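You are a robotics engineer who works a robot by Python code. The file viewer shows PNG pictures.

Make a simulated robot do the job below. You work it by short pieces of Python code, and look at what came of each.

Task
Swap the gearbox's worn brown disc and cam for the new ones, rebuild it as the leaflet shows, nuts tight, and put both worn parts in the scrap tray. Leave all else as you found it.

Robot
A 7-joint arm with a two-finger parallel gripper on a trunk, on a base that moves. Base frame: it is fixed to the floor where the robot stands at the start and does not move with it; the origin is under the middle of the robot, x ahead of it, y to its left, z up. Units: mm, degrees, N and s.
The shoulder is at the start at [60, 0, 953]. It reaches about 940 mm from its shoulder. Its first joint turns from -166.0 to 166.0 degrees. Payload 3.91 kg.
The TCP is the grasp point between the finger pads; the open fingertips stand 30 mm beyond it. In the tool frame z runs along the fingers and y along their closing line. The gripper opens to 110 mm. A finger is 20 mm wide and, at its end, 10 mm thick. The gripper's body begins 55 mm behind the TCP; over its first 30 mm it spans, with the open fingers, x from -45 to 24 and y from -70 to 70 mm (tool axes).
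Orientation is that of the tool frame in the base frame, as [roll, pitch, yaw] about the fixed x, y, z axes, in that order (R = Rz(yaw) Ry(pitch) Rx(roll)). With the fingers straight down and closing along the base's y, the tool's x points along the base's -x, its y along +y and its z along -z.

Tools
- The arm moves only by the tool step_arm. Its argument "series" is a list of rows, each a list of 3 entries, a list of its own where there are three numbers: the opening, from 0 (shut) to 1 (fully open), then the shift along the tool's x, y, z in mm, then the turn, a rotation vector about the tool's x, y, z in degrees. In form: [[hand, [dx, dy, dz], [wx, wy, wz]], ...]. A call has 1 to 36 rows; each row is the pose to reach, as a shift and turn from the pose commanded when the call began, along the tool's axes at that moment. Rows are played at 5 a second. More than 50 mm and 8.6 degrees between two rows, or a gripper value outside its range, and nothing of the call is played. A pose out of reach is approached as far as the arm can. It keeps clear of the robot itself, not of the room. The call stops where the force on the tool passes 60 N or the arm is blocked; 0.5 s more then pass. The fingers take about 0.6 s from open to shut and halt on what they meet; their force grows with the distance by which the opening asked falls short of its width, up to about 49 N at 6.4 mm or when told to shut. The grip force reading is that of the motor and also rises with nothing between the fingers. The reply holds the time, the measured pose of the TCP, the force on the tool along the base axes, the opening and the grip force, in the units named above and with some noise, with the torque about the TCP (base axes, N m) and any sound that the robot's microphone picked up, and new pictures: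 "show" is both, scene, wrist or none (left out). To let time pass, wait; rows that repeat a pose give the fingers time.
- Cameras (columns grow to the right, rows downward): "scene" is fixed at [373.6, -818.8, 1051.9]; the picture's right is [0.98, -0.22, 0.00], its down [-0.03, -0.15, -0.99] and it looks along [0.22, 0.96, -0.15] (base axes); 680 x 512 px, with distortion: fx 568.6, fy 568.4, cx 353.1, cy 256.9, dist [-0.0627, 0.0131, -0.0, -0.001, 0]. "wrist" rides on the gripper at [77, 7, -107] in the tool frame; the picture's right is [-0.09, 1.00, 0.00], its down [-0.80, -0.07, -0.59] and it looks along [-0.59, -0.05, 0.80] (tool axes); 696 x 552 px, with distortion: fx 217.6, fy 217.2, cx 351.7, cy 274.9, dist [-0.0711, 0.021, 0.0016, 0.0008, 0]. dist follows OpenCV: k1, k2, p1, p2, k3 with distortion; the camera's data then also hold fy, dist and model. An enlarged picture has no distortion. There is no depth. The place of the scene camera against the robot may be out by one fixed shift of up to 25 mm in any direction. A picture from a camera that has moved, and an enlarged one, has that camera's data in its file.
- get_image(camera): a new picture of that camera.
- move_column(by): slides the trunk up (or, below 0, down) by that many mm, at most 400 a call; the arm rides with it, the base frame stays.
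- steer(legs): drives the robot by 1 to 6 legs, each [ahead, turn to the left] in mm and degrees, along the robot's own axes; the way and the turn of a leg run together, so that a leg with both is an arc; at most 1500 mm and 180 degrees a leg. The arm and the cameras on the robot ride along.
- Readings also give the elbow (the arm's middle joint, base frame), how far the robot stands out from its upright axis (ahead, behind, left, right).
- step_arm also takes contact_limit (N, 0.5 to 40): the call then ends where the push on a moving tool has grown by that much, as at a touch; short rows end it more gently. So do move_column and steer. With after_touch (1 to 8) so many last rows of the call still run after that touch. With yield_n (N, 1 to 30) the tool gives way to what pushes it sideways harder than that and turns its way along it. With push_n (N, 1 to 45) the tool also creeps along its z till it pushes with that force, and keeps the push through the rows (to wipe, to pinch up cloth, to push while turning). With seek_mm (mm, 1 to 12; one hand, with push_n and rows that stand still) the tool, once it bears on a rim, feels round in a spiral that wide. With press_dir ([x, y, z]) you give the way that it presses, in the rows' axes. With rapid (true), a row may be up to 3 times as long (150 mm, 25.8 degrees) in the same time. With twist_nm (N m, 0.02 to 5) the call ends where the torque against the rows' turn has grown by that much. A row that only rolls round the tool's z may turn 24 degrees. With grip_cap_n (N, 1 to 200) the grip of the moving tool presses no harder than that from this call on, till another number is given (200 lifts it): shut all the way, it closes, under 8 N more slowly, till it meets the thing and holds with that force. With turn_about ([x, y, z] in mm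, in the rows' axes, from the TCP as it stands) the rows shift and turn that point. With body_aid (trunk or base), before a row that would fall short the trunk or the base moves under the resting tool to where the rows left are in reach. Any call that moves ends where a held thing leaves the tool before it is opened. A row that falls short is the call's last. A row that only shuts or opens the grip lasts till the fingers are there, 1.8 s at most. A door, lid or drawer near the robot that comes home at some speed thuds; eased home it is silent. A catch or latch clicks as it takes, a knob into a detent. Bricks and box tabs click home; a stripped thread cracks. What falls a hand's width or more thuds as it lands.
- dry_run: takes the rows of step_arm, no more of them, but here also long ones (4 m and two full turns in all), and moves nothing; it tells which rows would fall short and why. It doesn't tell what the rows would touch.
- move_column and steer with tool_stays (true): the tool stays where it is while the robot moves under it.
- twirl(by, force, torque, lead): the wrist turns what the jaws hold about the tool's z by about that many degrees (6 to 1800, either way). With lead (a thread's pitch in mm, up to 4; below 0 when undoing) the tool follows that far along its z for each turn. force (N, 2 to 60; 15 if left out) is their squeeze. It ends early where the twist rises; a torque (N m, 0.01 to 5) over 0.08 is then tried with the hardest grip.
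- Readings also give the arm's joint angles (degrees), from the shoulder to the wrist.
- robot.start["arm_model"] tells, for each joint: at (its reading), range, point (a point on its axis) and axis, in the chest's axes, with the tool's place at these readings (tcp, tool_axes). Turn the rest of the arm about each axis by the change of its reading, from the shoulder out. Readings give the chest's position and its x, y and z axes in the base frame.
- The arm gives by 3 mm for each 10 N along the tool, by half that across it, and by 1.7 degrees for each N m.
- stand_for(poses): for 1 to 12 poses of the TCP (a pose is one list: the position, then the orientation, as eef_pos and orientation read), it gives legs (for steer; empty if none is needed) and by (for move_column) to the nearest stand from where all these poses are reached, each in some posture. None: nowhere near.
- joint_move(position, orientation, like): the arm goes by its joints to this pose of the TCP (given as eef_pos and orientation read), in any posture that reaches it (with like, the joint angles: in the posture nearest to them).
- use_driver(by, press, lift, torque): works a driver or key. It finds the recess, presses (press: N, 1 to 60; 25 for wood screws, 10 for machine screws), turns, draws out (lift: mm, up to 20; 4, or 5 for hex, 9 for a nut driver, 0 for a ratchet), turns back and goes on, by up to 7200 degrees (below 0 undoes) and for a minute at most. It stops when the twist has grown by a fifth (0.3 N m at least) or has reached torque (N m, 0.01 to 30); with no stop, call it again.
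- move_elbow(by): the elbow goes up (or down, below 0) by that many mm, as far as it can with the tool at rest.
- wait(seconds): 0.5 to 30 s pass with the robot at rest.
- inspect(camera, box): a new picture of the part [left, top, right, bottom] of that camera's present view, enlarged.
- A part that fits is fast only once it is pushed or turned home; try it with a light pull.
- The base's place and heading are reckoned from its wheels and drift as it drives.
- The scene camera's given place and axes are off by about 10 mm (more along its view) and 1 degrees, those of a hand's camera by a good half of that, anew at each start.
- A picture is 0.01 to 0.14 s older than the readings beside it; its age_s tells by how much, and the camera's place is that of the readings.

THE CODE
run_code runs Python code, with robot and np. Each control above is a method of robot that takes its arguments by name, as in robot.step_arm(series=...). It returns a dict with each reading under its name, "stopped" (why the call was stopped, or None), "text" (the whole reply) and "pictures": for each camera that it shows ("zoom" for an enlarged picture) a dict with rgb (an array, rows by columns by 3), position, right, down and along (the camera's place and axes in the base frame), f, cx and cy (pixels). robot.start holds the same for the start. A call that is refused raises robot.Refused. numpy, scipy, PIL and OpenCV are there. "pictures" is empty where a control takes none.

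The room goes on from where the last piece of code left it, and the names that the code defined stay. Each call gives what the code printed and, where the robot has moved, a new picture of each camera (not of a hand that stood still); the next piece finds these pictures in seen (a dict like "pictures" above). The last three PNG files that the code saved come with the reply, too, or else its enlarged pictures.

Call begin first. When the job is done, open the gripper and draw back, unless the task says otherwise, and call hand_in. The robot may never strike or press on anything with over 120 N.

Request:
begin()

```text
The code runs in /workdir/runs/start0.
clock: 0.0
eef_pos: [240.3, -251.3, 1025.1]
orientation: [179.9, -0.1, 179.9]
ft_force: [-0.1, -0.3, -0.8]
ft_torque: [0.0, -0.02, 0.01]
width: 109.9
grasp_force: 0.0
joint angles: [5.6, -13.9, -41.2, 123.0, -9.8, 67.9, -42.2]
elbow: [-2.8, -17.8, 1327.7]
trunk travel left (down, up): [-398.0, 212.0]
robot x, y, heading: [-0.8, -0.4, -0.0]
stands out: [296.0, 250.0, 258.0, 321.0]
chest position: [-1.2, 1.0, 952.0]
chest axes: [[1.0, 0.0, 0.0], [0.0, 1.0, 0.0], [0.0, 0.0, 1.0]]
at 0 s; pictures: scene, wrist
```

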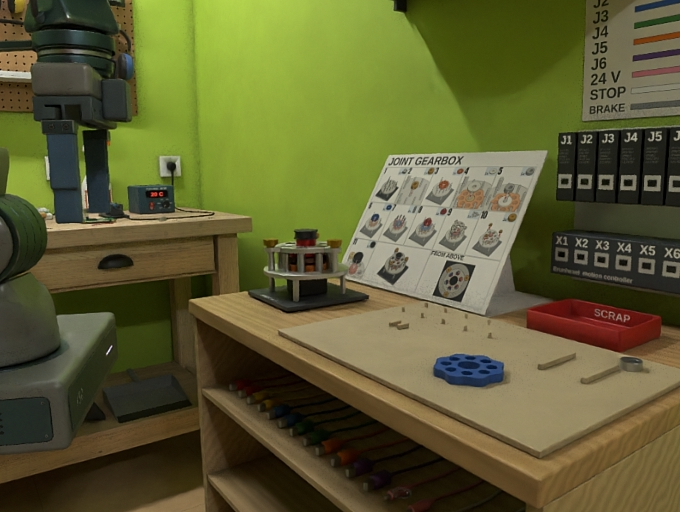

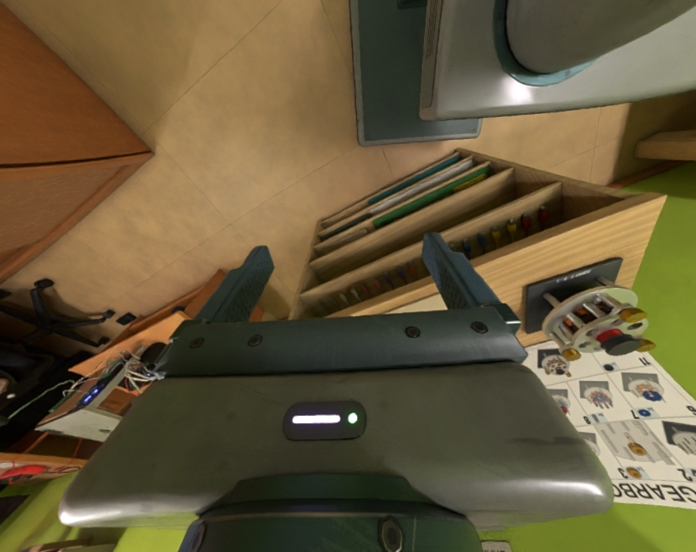

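```python
print(robot.start.keys())
print(robot.start['arm_model'])
for k,v in robot.start['pictures'].items():
    print(k, {a:(b if a!='rgb' else b.shape) for a,b in v.items()})
r=robot.inspect(camera='scene', box=[335,140,555,320])
print(r['text'])
r2=robot.inspect(camera='scene', box=[240,210,380,320])
r3=robot.inspect(camera='scene', box=[370,280,680,460])
```

```text
dict_keys(['stopped', 'text', 'clock', 'eef_pos', 'orientation', 'ft_force', 'ft_torque', 'width', 'grasp_force', 'joint angles', 'elbow', 'trunk travel left (down, up)', 'robot x, y, heading', 'stands out', 'chest position', 'chest axes', 'pictures', 'arm_model'])
{'at': [5.62, -13.88, -41.16, 122.96, -9.81, 67.87, -42.22], 'range': [[-164.0, 164.0], [-84.0, 118.0], [-147.0, 147.0], [2.0, 147.0], [-164.0, 164.0], [-115.0, 115.0], [-172.0, 172.0]], 'point': [[60.0, 0.0, -159.9], [60.0, 0.0, 0.1], [32.8, 2.7, 110.7], [-5.6, -18.5, 375.8], [77.3, -102.5, 368.1], [240.5, -250.6, 278.4], [240.6, -250.6, 208.4]], 'axis': [[0.0, 0.0, -1.0], [0.098, 0.9952, 0.0], [-0.2387, 0.0235, 0.9708], [0.7097, 0.6866, 0.1579], [0.686, -0.6225, -0.3767], [0.672, 0.7406, 0.0001], [0.0001, 0.0, -1.0]], 'slides': [False, False, False, False, False, False, False], 'tcp': [240.6, -250.6, 73.4], 'tool_axes': [[-1.0, 0.0001, -0.0001], [0.0001, 1.0, 0.0], [0.0001, 0.0, -1.0]]}
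scene {'position': array([ 373.6, -818.8, 1051.9]), 'right': array([ 0.9759, -0.2183,  0.    ]), 'down': array([-0.0331, -0.148 , -0.9884]), 'along': array([ 0.2158,  0.9646, -0.1516]), 'f': 568.6, 'cx': 353.1, 'cy': 256.9, 'fy': 568.4, 'dist': array([-0.0627,  0.0131, -0.    , -0.001 ,  0.    ]), 'model': 'radial', 'age_s': 0.036, 'rgb': (512, 680, 3)}
wrist {'position': array([ 163.9, -243. , 1134.5]), 'right': array([8.750e-02, 9.962e-01, 5.000e-04]), 'down': array([ 0.8017, -0.0706,  0.5936]), 'along': array([ 0.5914, -0.0514, -0.8048]), 'f': 217.6, 'cx': 351.7, 'cy': 274.9, 'fy': 217.2, 'dist': array([-0.0711,  0.021 ,  0.0016,  0.0008,  0.    ]), 'model': 'radial', 'age_s': 0.023, 'rgb': (552, 696, 3)}
2.82 times; it has an f, cx and cy of its own
at 0 s; pictures: 002_zoom.png, 003_zoom.png, 004_zoom.png
```

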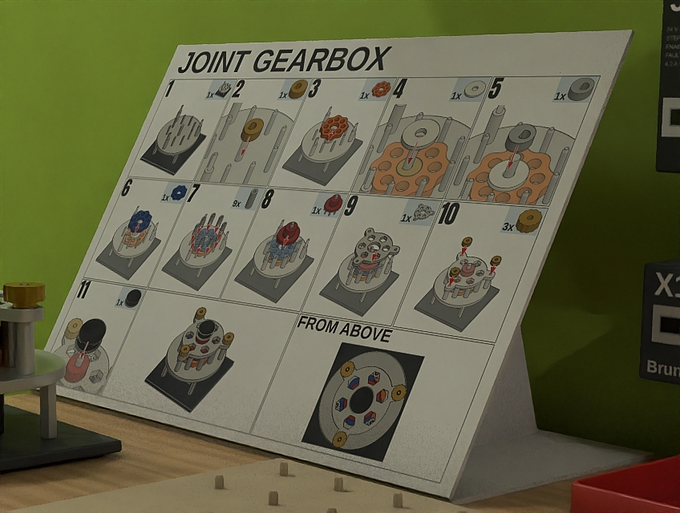

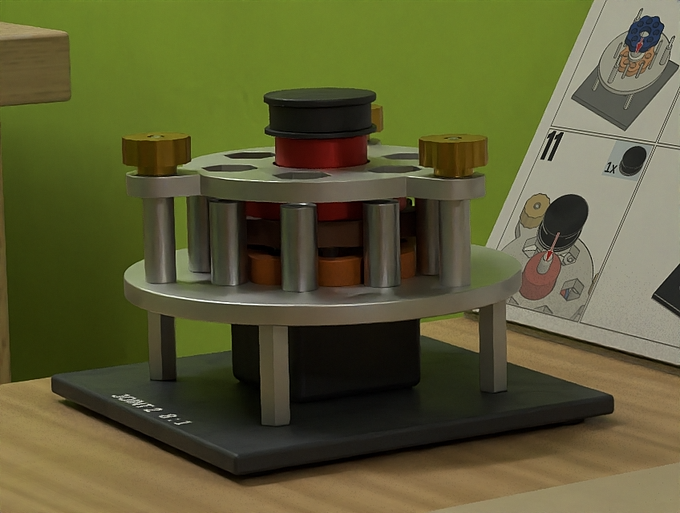

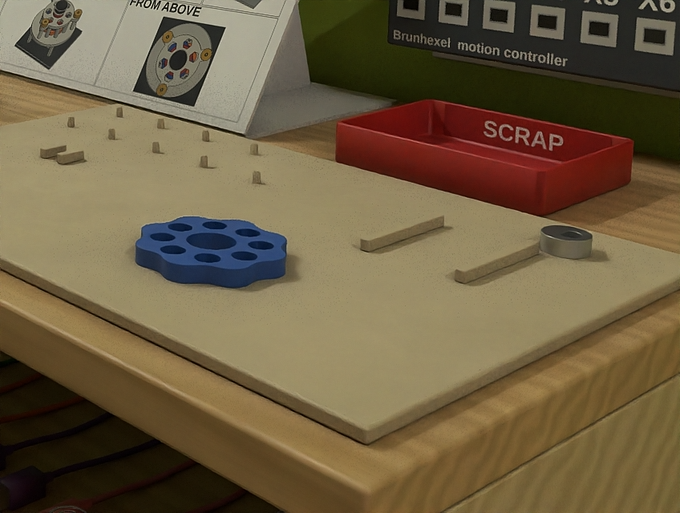

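```python
from PIL import Image
import cv2
def save(img,name): Image.fromarray(img).save(name)
a=robot.inspect(camera='scene', box=[372,160,462,228])
b=robot.inspect(camera='scene', box=[445,160,535,228])
c=robot.inspect(camera='scene', box=[355,195,445,263])
```

```text
at 0 s; pictures: 005_zoom.png, 006_zoom.png, 007_zoom.png
```

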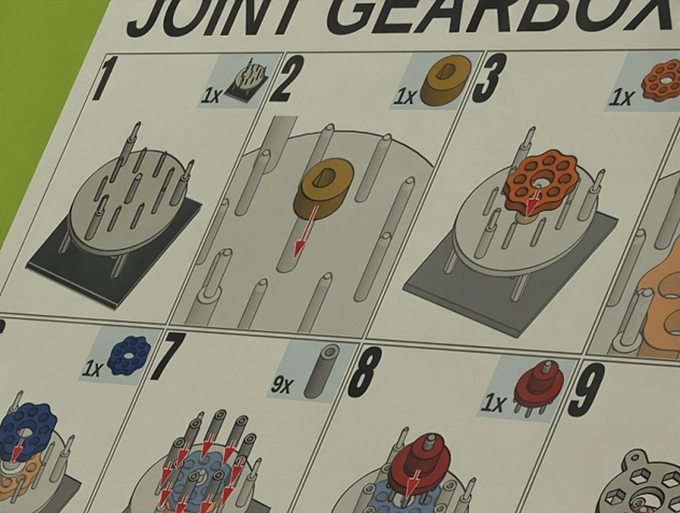

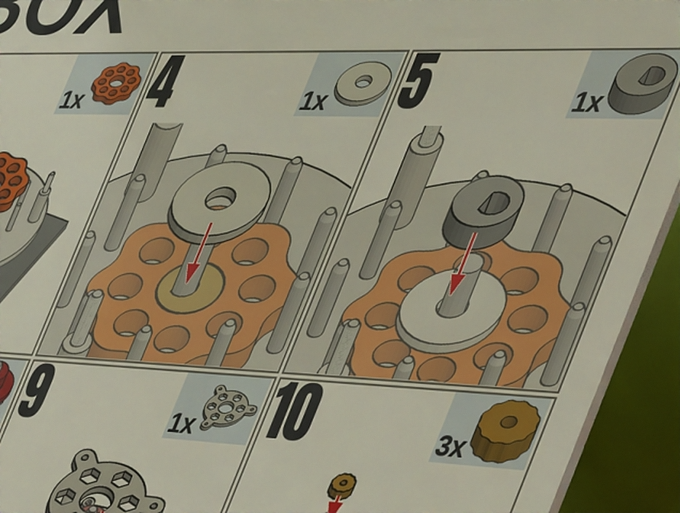

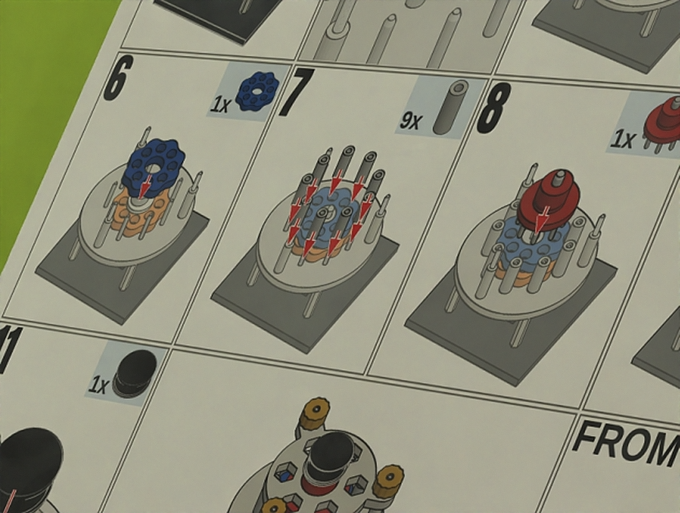

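```python
a=robot.inspect(camera='scene', box=[425,195,515,263])
b=robot.inspect(camera='scene', box=[340,225,430,293])
c=robot.inspect(camera='scene', box=[410,240,500,308])
```

```text
at 0 s; pictures: 008_zoom.png, 009_zoom.png, 010_zoom.png
```

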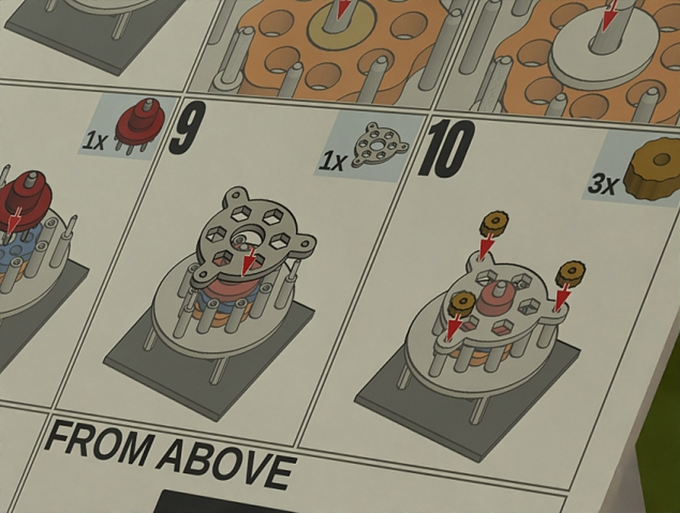

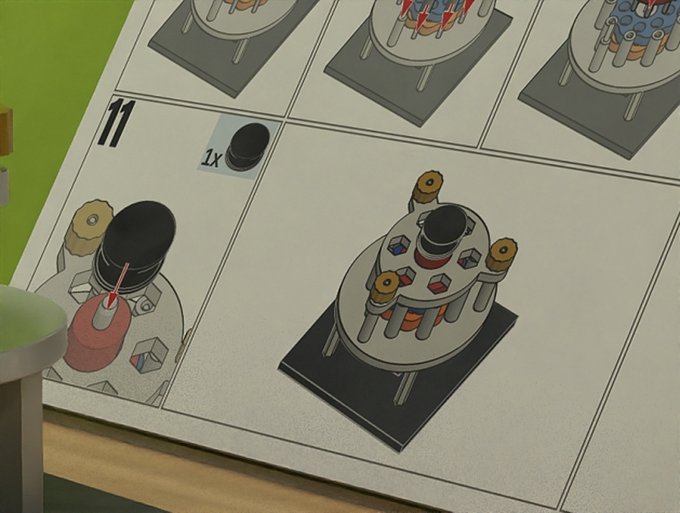

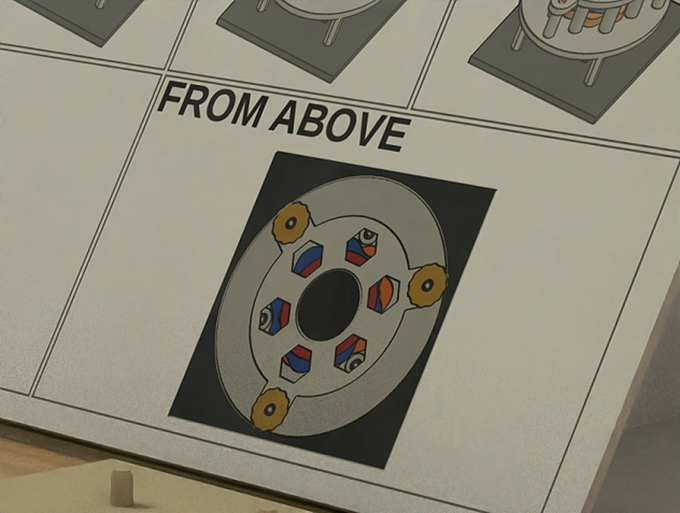

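```python
from scipy.spatial.transform import Rotation as Rot
np.set_printoptions(precision=2,suppress=True,linewidth=150)
def camK(p):
    return np.array([[p['f'],0,p['cx']],[0,p.get('fy',p['f']),p['cy']],[0,0,1.]]), np.array(p.get('dist',np.zeros(5)),float)
def camR(p):
    M=np.array([p['right'],p['down'],p['along']],float)
    U,S,Vt=np.linalg.svd(M); return U@Vt
def ray(p,uv):
    K,d=camK(p)
    n=cv2.undistortPointsIter(np.array([[uv]],float),K,d,None,None,(cv2.TERM_CRITERIA_COUNT|cv2.TERM_CRITERIA_EPS,50,1e-9))[0,0]
    v=camR(p).T@np.array([n[0],n[1],1.]); return np.array(p['position'],float), v/np.linalg.norm(v)
def proj(p,X):
    X=np.atleast_2d(np.array(X,float)); K,d=camK(p)
    Xc=(camR(p)@(X-p['position']).T).T
    return cv2.projectPoints(Xc,np.zeros(3),np.zeros(3),K,d)[0][:,0]
def onz(p,uv,z):
    o,v=ray(p,uv); return o+v*(z-o[2])/v[2]
def tri(obs):
    A=np.zeros((3,3));b=np.zeros(3)
    for p,uv in obs:
        o,v=ray(p,uv);M=np.eye(3)-np.outer(v,v);A+=M;b+=M@o
    X=np.linalg.solve(A,b)
    res=[np.linalg.norm(np.cross(X-ray(p,uv)[0],ray(p,uv)[1])) for p,uv in obs]
    return X,np.array(res)
S0=robot.start['pictures']['scene'];W0=robot.start['pictures']['wrist']
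print(tri([(S0,(306,230)),(W0,(626,345))]))
print(tri([(S0,(289,310)),(W0,(527,286))]))
print(tri([(S0,(249,292)),(W0,(622,259))]))
print(tri([(S0,(189,302)),(W0,(666,196))]))
```

```text
(array([507.3 , 189.72, 935.74]), array([10.78, 10.78]))
(array([462.43,  80.65, 820.26]), array([8.68, 8.68]))
(array([405.75, 226.49, 823.79]), array([6.33, 6.33]))
(array([298.12, 224.88, 812.25]), array([4.69, 4.69]))
at 0 s; pictures: none, as the robot has not moved
```

```python
for n,uv in dict(tblFL=(189,302),tblFR=(540,478),base1=(249,294),base2=(288,311),base3=(369,300),matA=(279,332),matB=(537,456),matC=(428,305),disc=(468,376),cam=(631,368),rail1a=(539,368),rail1b=(576,358),rail2a=(582,383),rail2b=(620,372),srail=(398,327),peg1=(426,308),peg2=(489,338),tray1=(527,328),tray2=(619,352),tray3=(661,338),leafR=(487,315),leafL=(345,280)).items():
    print(n,onz(S0,uv,815))
print(robot.start['text'])
```

```text
tblFL [301.83 225.72 815.  ]
tblFR [ 604.63 -455.08  815.  ]
base1 [411.54 271.04 815.  ]
base2 [470.74 121.32 815.  ]
base3 [625.1  171.45 815.  ]
matA [444.06  -2.37 815.  ]
matB [ 620.66 -423.05  815.  ]
matC [717.53 110.22 815.  ]
disc [ 641.63 -233.65  815.  ]
cam [ 846.34 -256.79  815.  ]
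rail1a [ 736.81 -228.94  815.  ]
rail1b [ 802.9  -206.99  815.  ]
rail2a [ 758.05 -285.35  815.  ]
rail2b [ 823.89 -265.42  815.  ]
srail [623.64 -14.71 815.  ]
peg1 [706.5   90.03 815.  ]
peg2 [733.38 -99.5  815.  ]
tray1 [813.11 -65.15 815.  ]
tray2 [ 873.2  -199.62  815.  ]
tray3 [ 975.24 -159.7   815.  ]
leafR [788.5   21.38 815.  ]
leafL [621.29 369.   815.  ]
clock: 0.0
eef_pos: [240.3, -251.3, 1025.1]
orientation: [179.9, -0.1, 179.9]
ft_force: [-0.1, -0.3, -0.8]
ft_torque: [0.0, -0.02, 0.01]
width: 109.9
grasp_force: 0.0
joint angles: [5.6, -13.9, -41.2, 123.0, -9.8, 67.9, -42.2]
elbow: [-2.8, -17.8, 1327.7]
trunk travel left (down, up): [-398.0, 212.0]
robot x, y, heading: [-0.8, -0.4, -0.0]
stands out: [296.0, 250.0, 258.0, 321.0]
chest position: [-1.2, 1.0, 952.0]
chest axes: [[1.0, 0.0, 0.0], [0.0, 1.0, 0.0], [0.0, 0.0, 1.0]]
at 0 s; pictures: none, as the robot has not moved
```

```python
poses=[[510,205,1000,180,0,180],[510,205,880,180,0,180],[640,-234,825,180,0,180],[846,-257,825,180,0,180],[890,-130,870,180,0,180],[706,90,850,180,0,180]]
try:
    r=robot.stand_for(poses=poses); print(r)
except Exception as e: print(e)
r=robot.inspect(camera='wrist', box=[250,0,696,330])
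```

```text
{'stopped': None, 'text': 'legs: [[0.0, -45.0], [212.1, 0.0], [0.0, 60.0]]\nby: 0.0', 'legs': [[0.0, -45.0], [212.1, 0.0], [0.0, 60.0]], 'by': 0.0, 'pictures': {}}
at 0 s; pictures: scene, wrist, 012_zoom.png
```

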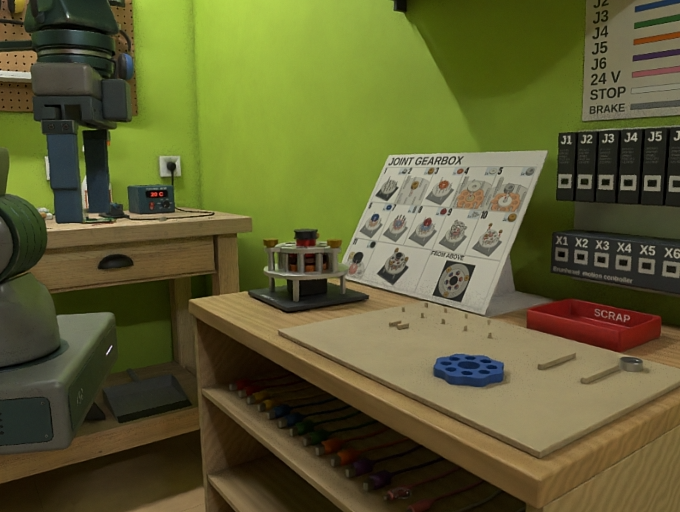

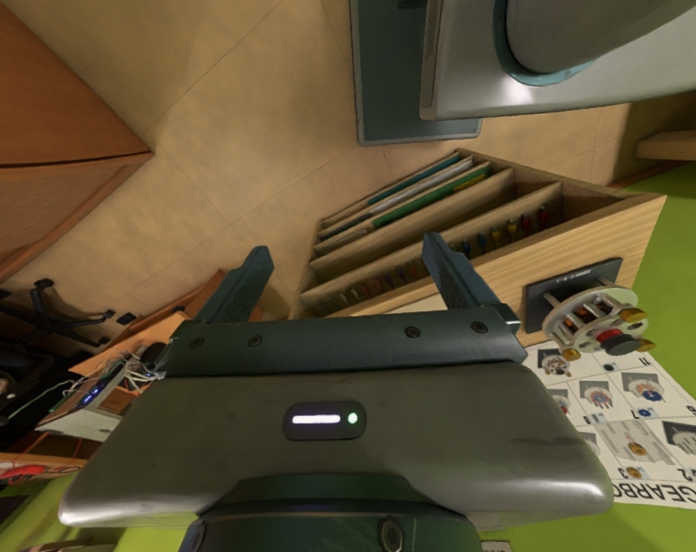

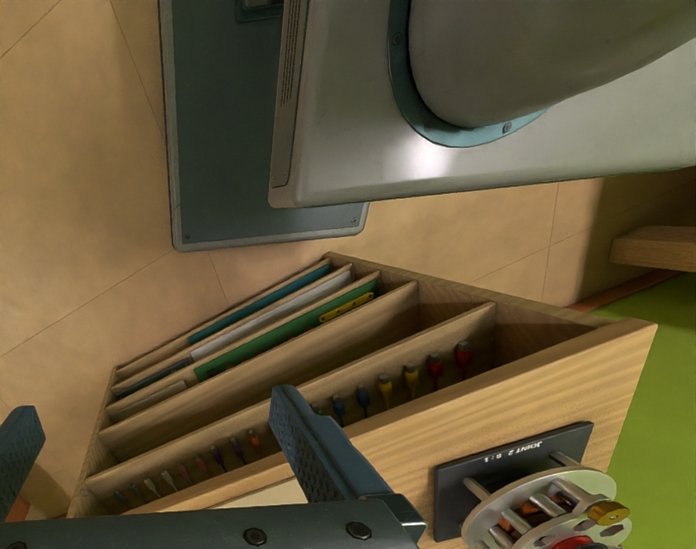

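```python
for z in (150,200,250,300):
    print(z,onz(W0,(481,137),z),onz(W0,(358,144),z))
print('tbl foot',onz(W0,(459,149),0),onz(W0,(317,222),0))
print('tbl top',onz(W0,(666,196),815),onz(W0,(360,318),815))
print('cabinet',onz(W0,(155,153),0),onz(W0,(0,10),0),onz(W0,(20,290),0))
print('chest',onz(W0,(421,120),750),onz(W0,(690,95),750))
```

```text
150 [255.15 261.68 150.  ] [ 245.6  -224.86  150.  ]
200 [250.51 236.05 200.  ] [ 241.45 -225.78  200.  ]
250 [245.88 210.41 250.  ] [ 237.3 -226.7  250. ]
300 [241.24 184.78 300.  ] [ 233.15 -227.62  300.  ]
tbl foot [312.75 245.84   0.  ] [ 618.14 -474.76    0.  ]
tbl top [292.21 216.09 815.  ] [ 514.72 -255.78  815.  ]
cabinet [  190.   -1189.22     0.  ] [ -209.61 -1392.11     0.  ] [  915.05 -2691.79     0.  ]
chest [ 171.31 -140.89  750.  ] [179.13 221.05 750.  ]
at 0 s; pictures: none, as the robot has not moved
```

```python
LAST={'r':robot.start}
HAND={'o':1.0}
def Rof(r): return Rot.from_euler('xyz',r['orientation'],degrees=True).as_matrix()
def upd(r):
    if 'eef_pos' in r: LAST['r']=r
    return r
def brief(r,tag=''):
    print(tag,'t',r.get('clock'),'p',r.get('eef_pos'),'o',r.get('orientation'),'F',r.get('ft_force'),'T',r.get('ft_torque'),'w',r.get('width'),'g',r.get('grasp_force'),'stop:',r.get('stopped'))
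    for l in r['text'].split('\n'):
        if any(k in l.lower() for k in('sound','heard','click','thud','short','slid','left the','crack')) and not l.startswith('trunk'): print('   !!',l)
rs=[robot.wait(seconds=0.5) for i in range(8)]
print(rs[0]['text'])
for k in ('eef_pos','orientation','ft_force','ft_torque','width','joint angles','chest position'):
    a=np.array([r[k] for r in rs]); print(k,a.mean(0),a.std(0))
g=robot.get_image(camera='wrist'); print(g.keys(), g['text'])
```

```text
clock: 0.5
eef_pos: [240.3, -251.3, 1025.1]
orientation: [179.9, -0.1, 179.9]
ft_force: [-0.2, 0.3, 0.4]
mean force: [-0.4, -0.46, 0.27]
ft_torque: [0.02, 0.02, 0.02]
width: 109.9
grasp_force: 0.1
joint angles: [5.6, -13.9, -41.2, 123.0, -9.8, 67.9, -42.2]
elbow: [-2.8, -17.8, 1327.7]
trunk travel left (down, up): [-398.0, 212.0]
robot x, y, heading: [-0.8, -0.4, -0.0]
stands out: [295.0, 250.0, 258.0, 321.0]
chest position: [-1.2, 1.0, 952.0]
chest axes: [[1.0, 0.0, 0.0], [0.0, 1.0, 0.0], [0.0, 0.0, 1.0]]
eef_pos [ 240.3 -251.3 1025.1] [0. 0. 0.]
orientation [179.9  -0.1 179.9] [0. 0. 0.]
ft_force [-0.29  0.04  0.27] [0.59 0.35 0.41]
ft_torque [0.01 0.01 0.01] [0.02 0.03 0.02]
width 109.9 0.0
joint angles [  5.6 -13.9 -41.2 123.   -9.8  67.9 -42.2] [0. 0. 0. 0. 0. 0. 0.]
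chest position [ -1.2   1.  952. ] [0. 0. 0.]
dict_keys(['stopped', 'text', 'taken', 'pictures']) taken
at 4 s; pictures: scene, wrist
```

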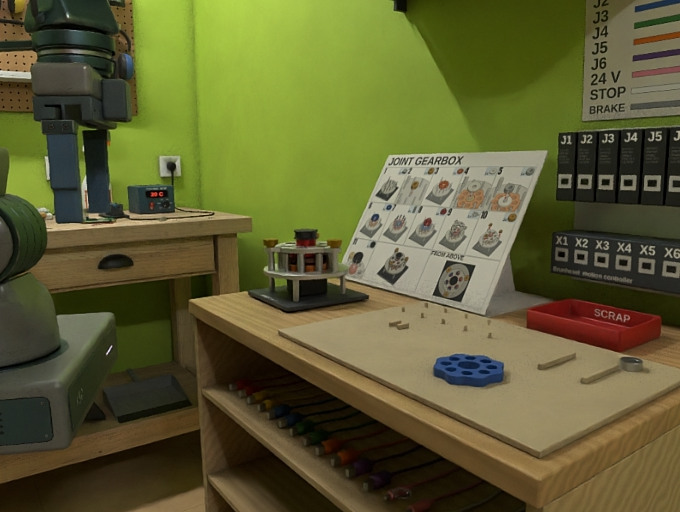

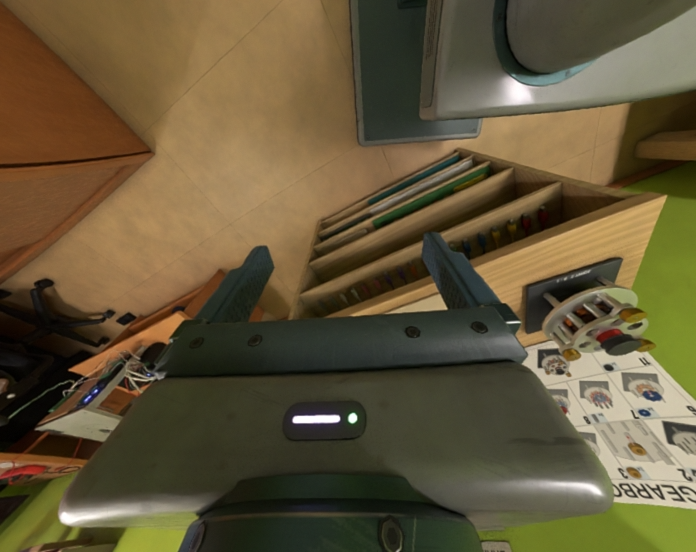

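```python
upd(rs[-1])
def Rdown(yaw):
    # fingers down; yaw = heading in which the wrist camera looks (tool -x)
    return Rot.from_euler('xyz',[180,0,180+yaw],degrees=True).as_matrix()
def pose():
    r=LAST['r']; return np.array(r['eef_pos'],float),Rof(r)
def yawnow():
    R=pose()[1]; return np.degrees(np.arctan2(-R[1,0],-R[0,0]))
def mkrows(p1,R1=None,step=30.,astep=7.,hand=None,hold=1,p0=None,R0=None,ease=True):
    if p0 is None: p0,R0=pose()
    if R1 is None: R1=R0
    h=HAND['o'] if hand is None else hand
    d=R0.T@(np.array(p1,float)-p0); w=Rot.from_matrix(R0.T@R1).as_rotvec(degrees=True)
    n=int(max(1,np.ceil(np.linalg.norm(d)/step),np.ceil(np.linalg.norm(w)/astep)))
    rows=[[float(h),[float(x) for x in d*(i+1)/n],[float(x) for x in w*(i+1)/n]] for i in range(n)]
    return rows+[rows[-1]]*hold
def goto(p1,R1=None,step=30.,astep=7.,hand=None,hold=1,**kw):
    if R1 is None: R1=pose()[1]
    if hand is not None: HAND['o']=hand
    for it in range(10):
        rows=mkrows(p1,R1,step,astep,None,hold)
        last=len(rows)<=36
        r=upd(robot.step_arm(series=rows[:36],**kw))
        if last or r['stopped']: break
    if r['stopped']: print('STOP',r['stopped'])
    return r
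r=goto(pose()[0],Rdown(-110)); brief(r); print(r['joint angles'])
```

```text
t 7.6 p [240.9, -249.5, 1026.4] o [180.0, 0.1, 70.1] F [0.0, -0.2, 0.0] T [-0.01, -0.01, -0.05] w 109.9 g 0.1 stop: None
[24.3, -11.1, -25.8, 123.0, -5.3, 67.1, 62.4]
at 8 s; pictures: scene, wrist
```

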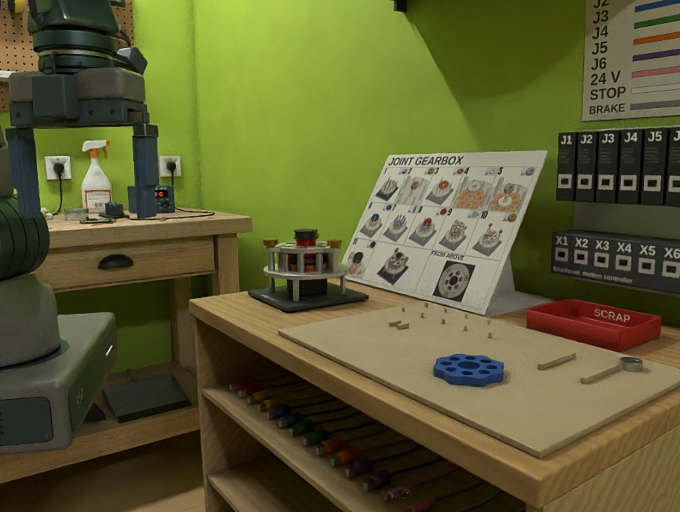

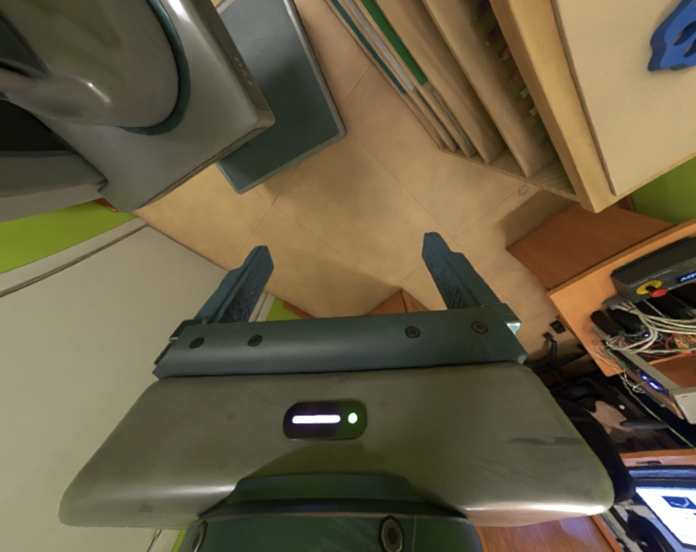

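```python
W=seen['wrist']
print(onz(W,(147,223),0),onz(W,(270,292),0),onz(W,(402,288),0),onz(W,(445,152),0),onz(W,(330,0),0), onz(W,(505,249),0))
r=goto(pose()[0]+[0,40,30],Rdown(0)); brief(r)
r=upd(robot.steer(legs=[[-40,0],[0,-64.6],[297,0],[0,88.6]])); print(r['text'])
```

```text
[-989.3   -96.72    0.  ] [-656.03 -829.14    0.  ] [  183.61 -1181.16     0.  ] [ 618.68 -471.44    0.  ] [353.92 170.78   0.  ] [  855.08 -1153.17     0.  ]
 t 11.2 p [240.3, -210.7, 1056.7] o [-180.0, 0.3, -179.7] F [0.2, -0.4, 0.3] T [-0.02, -0.02, 0.02] w 109.9 g 0.0 stop: None
clock: 20.2
eef_pos: [384.9, -364.8, 1056.0]
orientation: [180.0, 0.1, -156.9]
ft_force: [0.7, 0.5, -0.3]
ft_torque: [0.01, 0.02, -0.02]
width: 109.9
grasp_force: 0.1
joint angles: [1.6, -21.3, -35.7, 123.3, -12.6, 74.5, -32.0]
elbow: [40.4, -301.7, 1317.7]
trunk travel left (down, up): [-398.0, 212.0]
robot x, y, heading: [84.6, -263.9, 23.3]
stands out: [294.0, 251.0, 258.0, 280.0]
chest position: [82.0, -267.1, 953.6]
chest axes: [[0.9206, 0.3905, 0.0], [-0.3905, 0.9206, 0.0], [0.0, 0.0, 1.0]]
at 20 s; pictures: scene, wrist
```

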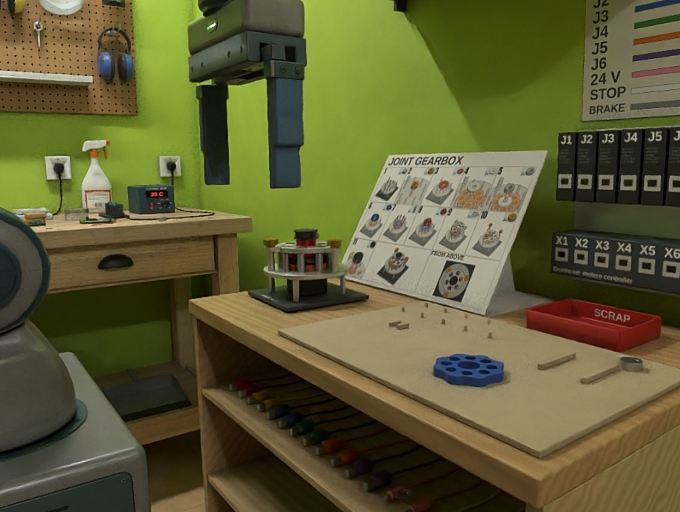

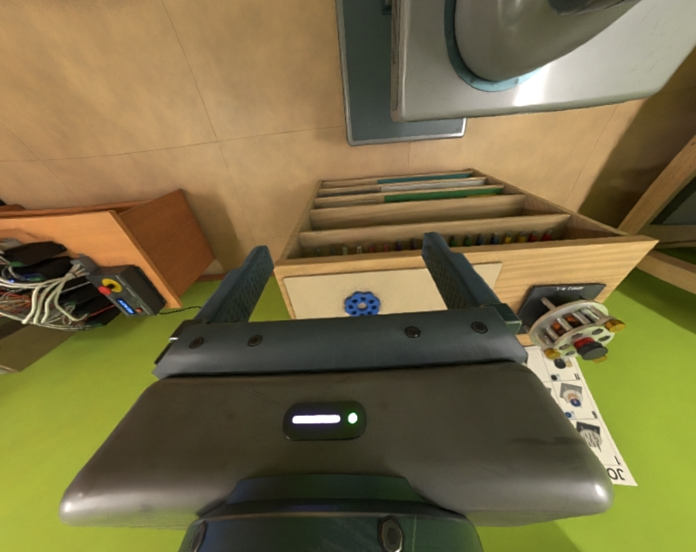

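```python
W=seen['wrist']
h=np.radians(23.3); U=np.array([np.cos(h),np.sin(h),0]);V=np.array([-np.sin(h),np.cos(h),0])
o=np.array([84.6,-263.9,0])
for n,uv,z in [('top L',(657,241),815),('top R',(275,266),815),('foot L',(470,170),0),('foot R',(320,181),0),('disc',(361,303),828),('knob',(594,353),935)]:
    X=onz(W,uv,z)-o; print(n,X@U,X@V)
r=upd(robot.steer(legs=[[85,0]])); print(r['text'])
```

```text
top L 387.86459421820547 350.4026769931694
top R 379.20915157772475 -372.8709718381349
foot L 415.3109219813721 372.34323763888347
foot R 405.65506303873485 -386.1847128859179
disc 481.0925902027846 -212.41065871318025
knob 555.8467635407358 229.36576471041673
clock: 21.5
eef_pos: [463.5, -331.8, 1055.6]
orientation: [180.0, 0.1, -156.9]
ft_force: [-0.6, -0.6, -0.3]
ft_torque: [0.0, -0.04, 0.02]
width: 109.9
grasp_force: 0.0
joint angles: [1.6, -21.3, -35.7, 123.3, -12.6, 74.5, -32.1]
elbow: [120.2, -266.7, 1317.1]
trunk travel left (down, up): [-398.0, 212.0]
robot x, y, heading: [163.5, -235.6, 23.0]
stands out: [294.0, 252.0, 258.0, 280.0]
chest position: [160.4, -232.9, 953.1]
chest axes: [[0.9204, 0.3909, -0.0003], [-0.3909, 0.9204, 0.0], [0.0002, 0.0001, 1.0]]
at 22 s; pictures: scene, wrist
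```

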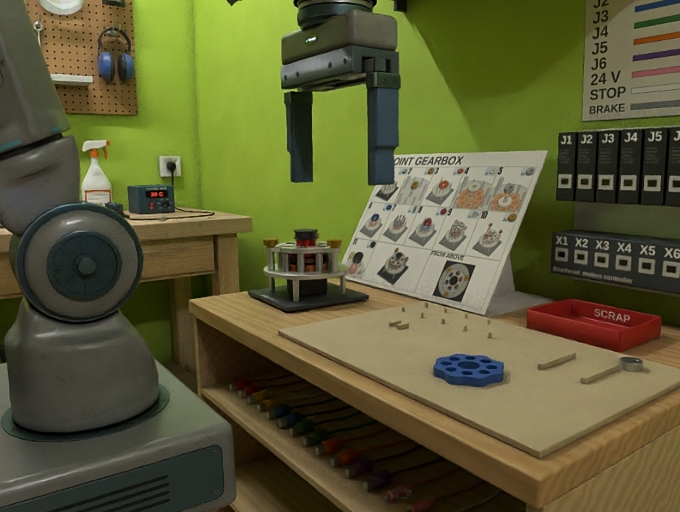

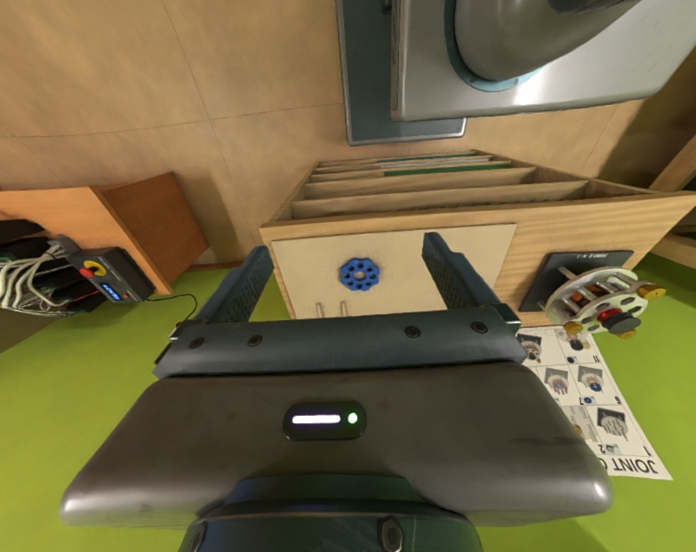

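```python
H0=23.0; h=np.radians(H0); U=np.array([np.cos(h),np.sin(h),0]);V=np.array([-np.sin(h),np.cos(h),0]);Z=np.array([0,0,1.])
O=np.array([160.4,-232.9,0])
def B(u,v,z): return O+u*U+v*V+z*Z
def Tt(X): X=np.array(X,float)-O; return np.stack([X@U,X@V,X@Z],-1)
def RY(y): return Rdown(H0+y)
def go(u,v,z,y=None,**kw):
    return goto(B(u,v,z),None if y is None else RY(y),**kw)
def st(tag=''):
    r=LAST['r'];p,R=pose()
    F=np.array(r.get('mean force',r['ft_force']),float)
    print(tag,'t',r['clock'],'uvz',Tt(p),'yaw %.1f'%(yawnow()-H0),'tilt',np.degrees([R[:,2]@U,R[:,2]@V]),'F',np.array([F@U,F@V,F[2]]),'T',r['ft_torque'],'w',r['width'],'g',r['grasp_force'],'J',r['joint angles'],'stop:',r['stopped'])
    known=('clock','eef_pos','orientation','ft_force','mean force','ft_torque','width','grasp_force','joint angles','elbow','trunk travel','robot x','stands out','chest ')
    for l in r['text'].split('\n'):
        if not l.startswith(known): print('   !!',l)
r=go(520,-130,1020,0); st()
```

```text
t 24.2 uvz [ 521.15 -131.48 1020.6 ] yaw 0.0 tilt [0.2 0.1] F [ 0.07 -0.35 -1.  ] T [-0.03, -0.03, 0.01] w 109.9 g 0.0 J [-5.6, 16.8, -26.8, 94.7, 8.1, 70.3, -23.0] stop: None
   !! joints allow a turn about the tool's z of: [240.0, -160.0]
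at 24 s; pictures: scene, wrist
```

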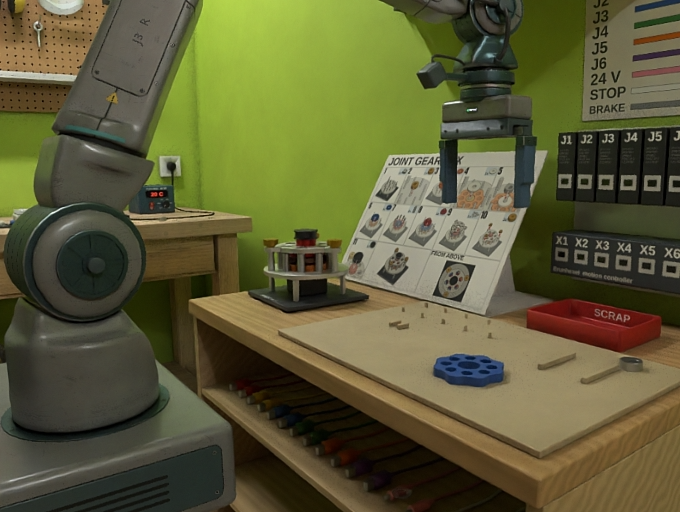

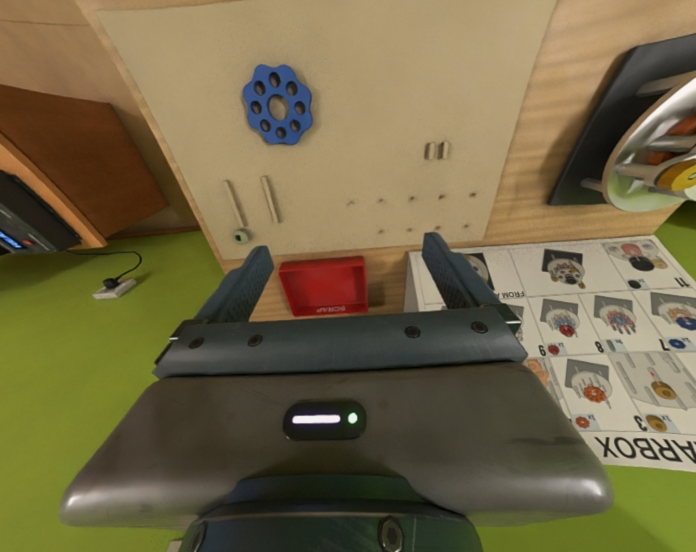

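```python
W=seen['wrist']
for n,uv,z in [('disc',(277,105),828),('cam',(241,237),828),('peg',(351,203),820),('peg',(474,195),820),('peg',(468,223),820),('srail',(437,150),820),('tray',(325,280),820)]:
    print(n,Tt(onz(W,uv,z)))
def snap(box=None,cam='wrist'):
    r=robot.inspect(camera=cam,box=box)['pictures']['zoom'] if box is not None else robot.get_image(camera=cam)['pictures'][cam]
    p=dict(r); p['tcp'],p['Rt']=pose(); p['J']=LAST['r']['joint angles']; p['cam']=cam
    return p
r=go(400,-210,900,0); st()
p=snap([250,100,450,260]); print({k:v for k,v in p.items() if k!='rgb'},p['rgb'].shape)
```

```text
disc [ 421.67 -205.5   828.  ]
cam [ 577.15 -307.09  828.  ]
peg [ 543.94 -133.37  820.  ]
peg [545.73  41.31 820.  ]
peg [588.41  41.78 820.  ]
srail [484.54 -19.06 820.  ]
tray [ 678.36 -192.28  820.  ]
 t 26.2 uvz [ 396.72 -209.9   899.6 ] yaw 0.1 tilt [-0.1 -0.2] F [-1.38 -0.18  0.2 ] T [0.0, -0.02, -0.02] w 109.9 g 0.0 J [5.0, 13.7, -30.1, 121.2, 9.0, 47.2, -40.6] stop: None
   !! joints allow a turn about the tool's z of: [270.0, -140.0]
{'position': array([ 535.2, -292.5, 1008.3]), 'right': array([-0.31,  0.95, -0.  ]), 'down': array([0.76, 0.25, 0.59]), 'along': array([ 0.57,  0.18, -0.8 ]), 'f': 701.3, 'cx': 354.7, 'cy': 597.2, 'age_s': 0.018, 'tcp': array([ 607.6, -271.1,  899.6]), 'Rt': array([[-0.92, -0.39, -0.  ],
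       [-0.39,  0.92, -0.  ],
       [ 0.  , -0.  , -1.  ]]), 'J': [5.0, 13.7, -30.1, 121.2, 9.0, 47.2, -40.6], 'cam': 'wrist'} (549, 696, 3)
at 26 s; pictures: scene, wrist, 034_zoom.png
```

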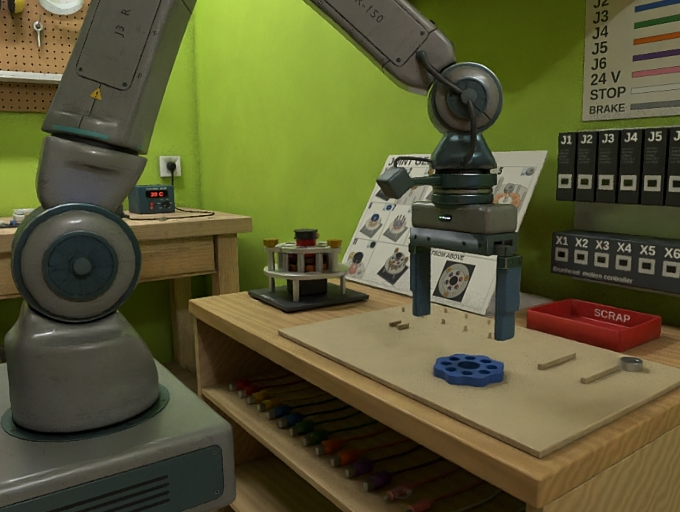

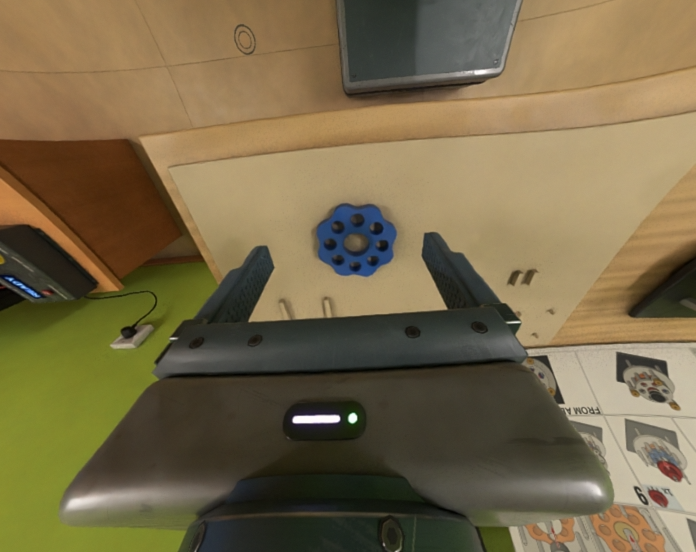

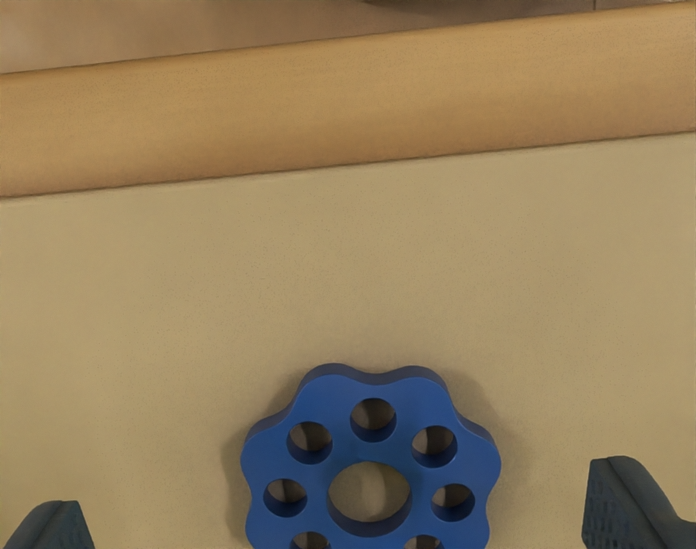

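```python
def settle(P,R,tol=0.25,atol=0.15,n=4,**kw):
    for i in range(n):
        p,R0=pose()
        if np.linalg.norm(P-p)<=tol and np.linalg.norm(Rot.from_matrix(R0.T@R).as_rotvec(degrees=True))<=atol: break
        r=goto(P,R,hold=2,**kw)
        if r['stopped']: break
    return LAST['r']
def gos(u,v,z,y=None,tol=0.25,**kw):
    R=RY(yawnow()-H0 if y is None else y); P=B(u,v,z)
    r=goto(P,R,**kw)
    if r['stopped']: return r
    kw.pop('hand',None)
    return settle(P,R,tol,**kw)
def wristnow():
    # given camera pose predicted from the readings
    p,R=pose(); p0,R0=np.array(robot.start['eef_pos']),Rof(robot.start)
    c=dict(W0); c['position']=p+R@(R0.T@(W0['position']-p0))
    for k in('right','down','along'): c[k]=R@(R0.T@W0[k])
    return c
def look(uvz,half=50,minw=116):
    c=wristnow(); X=B(*uvz)
    uv=proj(c,X)[0]; d=(X-c['position'])@c['along']
    hw=max(minw/2,half*c['f']/d); hh=hw*552/696
    x0=np.clip(uv[0]-hw,0,696-2*hw); y0=np.clip(uv[1]-hh,0,552-2*hh)
    return snap([float(round(x)) for x in(x0,y0,x0+2*hw,y0+2*hh)])
CAL=[]
D0=(419,-205,828)
views=[(419,-205,880,0),(450,-205,900,0),(419,-205,960,0),(419,-170,900,45),(419,-205,880,90),(419,-175,930,90),(419,-205,880,135),(419,-205,920,45),(419,-205,880,-45),(419,-205,880,-90),(419,-235,930,-90),(419,-205,880,-125)]
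for v_ in views:
    r=go(*v_); e1=Tt(pose()[0])-v_[:3]
    r=gos(*v_); 
    print(v_,e1,Tt(pose()[0])-v_[:3],r['joint angles'],r['stopped'])
    CAL.append(look(D0,65))
M=np.vstack([np.hstack([cv2.resize(CAL[i*4+j]['rgb'],(348,276)) for j in range(4)]) for i in range(3)]); save(M,'cal.png')
```

```text
(419, -205, 880, 0) [ 0.48 -0.43  0.  ] [-2.03 -1.22 -1.  ] [5.7, 17.8, -28.2, 119.5, 12.0, 45.4, -41.3] None
(450, -205, 900, 0) [1.83 1.04 1.5 ] [-0.99  1.59  0.8 ] [2.2, 19.7, -30.2, 113.0, 12.1, 50.7, -38.8] None
(419, -205, 960, 0) [ 0.14 -0.72  0.1 ] [-0.9   0.15 -1.  ] [1.1, 10.7, -32.1, 113.5, 6.9, 57.6, -36.5] None
(419, -170, 900, 45) [0.5  0.95 0.1 ] [ 0.49  1.71 -0.3 ] [4.6, 12.9, -23.0, 121.1, 6.5, 47.1, -76.4] None
(419, -205, 880, 90) [ 0.4  -2.14 -1.3 ] [-1.27  0.31 -0.8 ] [17.1, 16.4, -14.8, 119.4, 6.3, 44.9, -126.1] None
(419, -175, 930, 90) [-0.94 -1.26  1.8 ] [ 1.74 -1.86 -0.5 ] [13.0, 9.9, -14.2, 118.5, 2.8, 51.6, -118.5] None
(419, -205, 880, 135) [-1.27  2.37  0.8 ] [ 0.71 -0.64 -0.6 ] [21.1, 16.2, -9.8, 119.5, 3.8, 44.6, -168.7] None
(419, -205, 920, 45) [-0.43  1.26  1.9 ] [-1.62  1.54 -1.  ] [8.7, 13.2, -23.7, 116.7, 6.5, 51.5, -81.1] None
(419, -205, 880, -45) [2.09 0.29 0.8 ] [1.14 0.37 0.8 ] [-6.3, 20.5, -42.0, 119.3, 18.3, 46.7, -1.1] None
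(419, -205, 880, -90) [-0.14 -0.61 -0.3 ] [0.16 1.11 0.1 ] [-13.3, 23.4, -51.3, 119.6, 24.5, 48.1, 37.4] None
(419, -235, 930, -90) [-1.83 -2.48 -0.5 ] [-1.04  1.42 -0.3 ] [-13.2, 21.0, -55.9, 113.5, 21.5, 56.0, 37.2] None
(419, -205, 880, -125) [ 1.22 -0.21  0.  ] [0.05 0.62 0.  ] [-19.8, 27.0, -60.4, 119.7, 30.9, 50.2, 66.3] None
at 87 s; pictures: scene, wrist, cal.png
```

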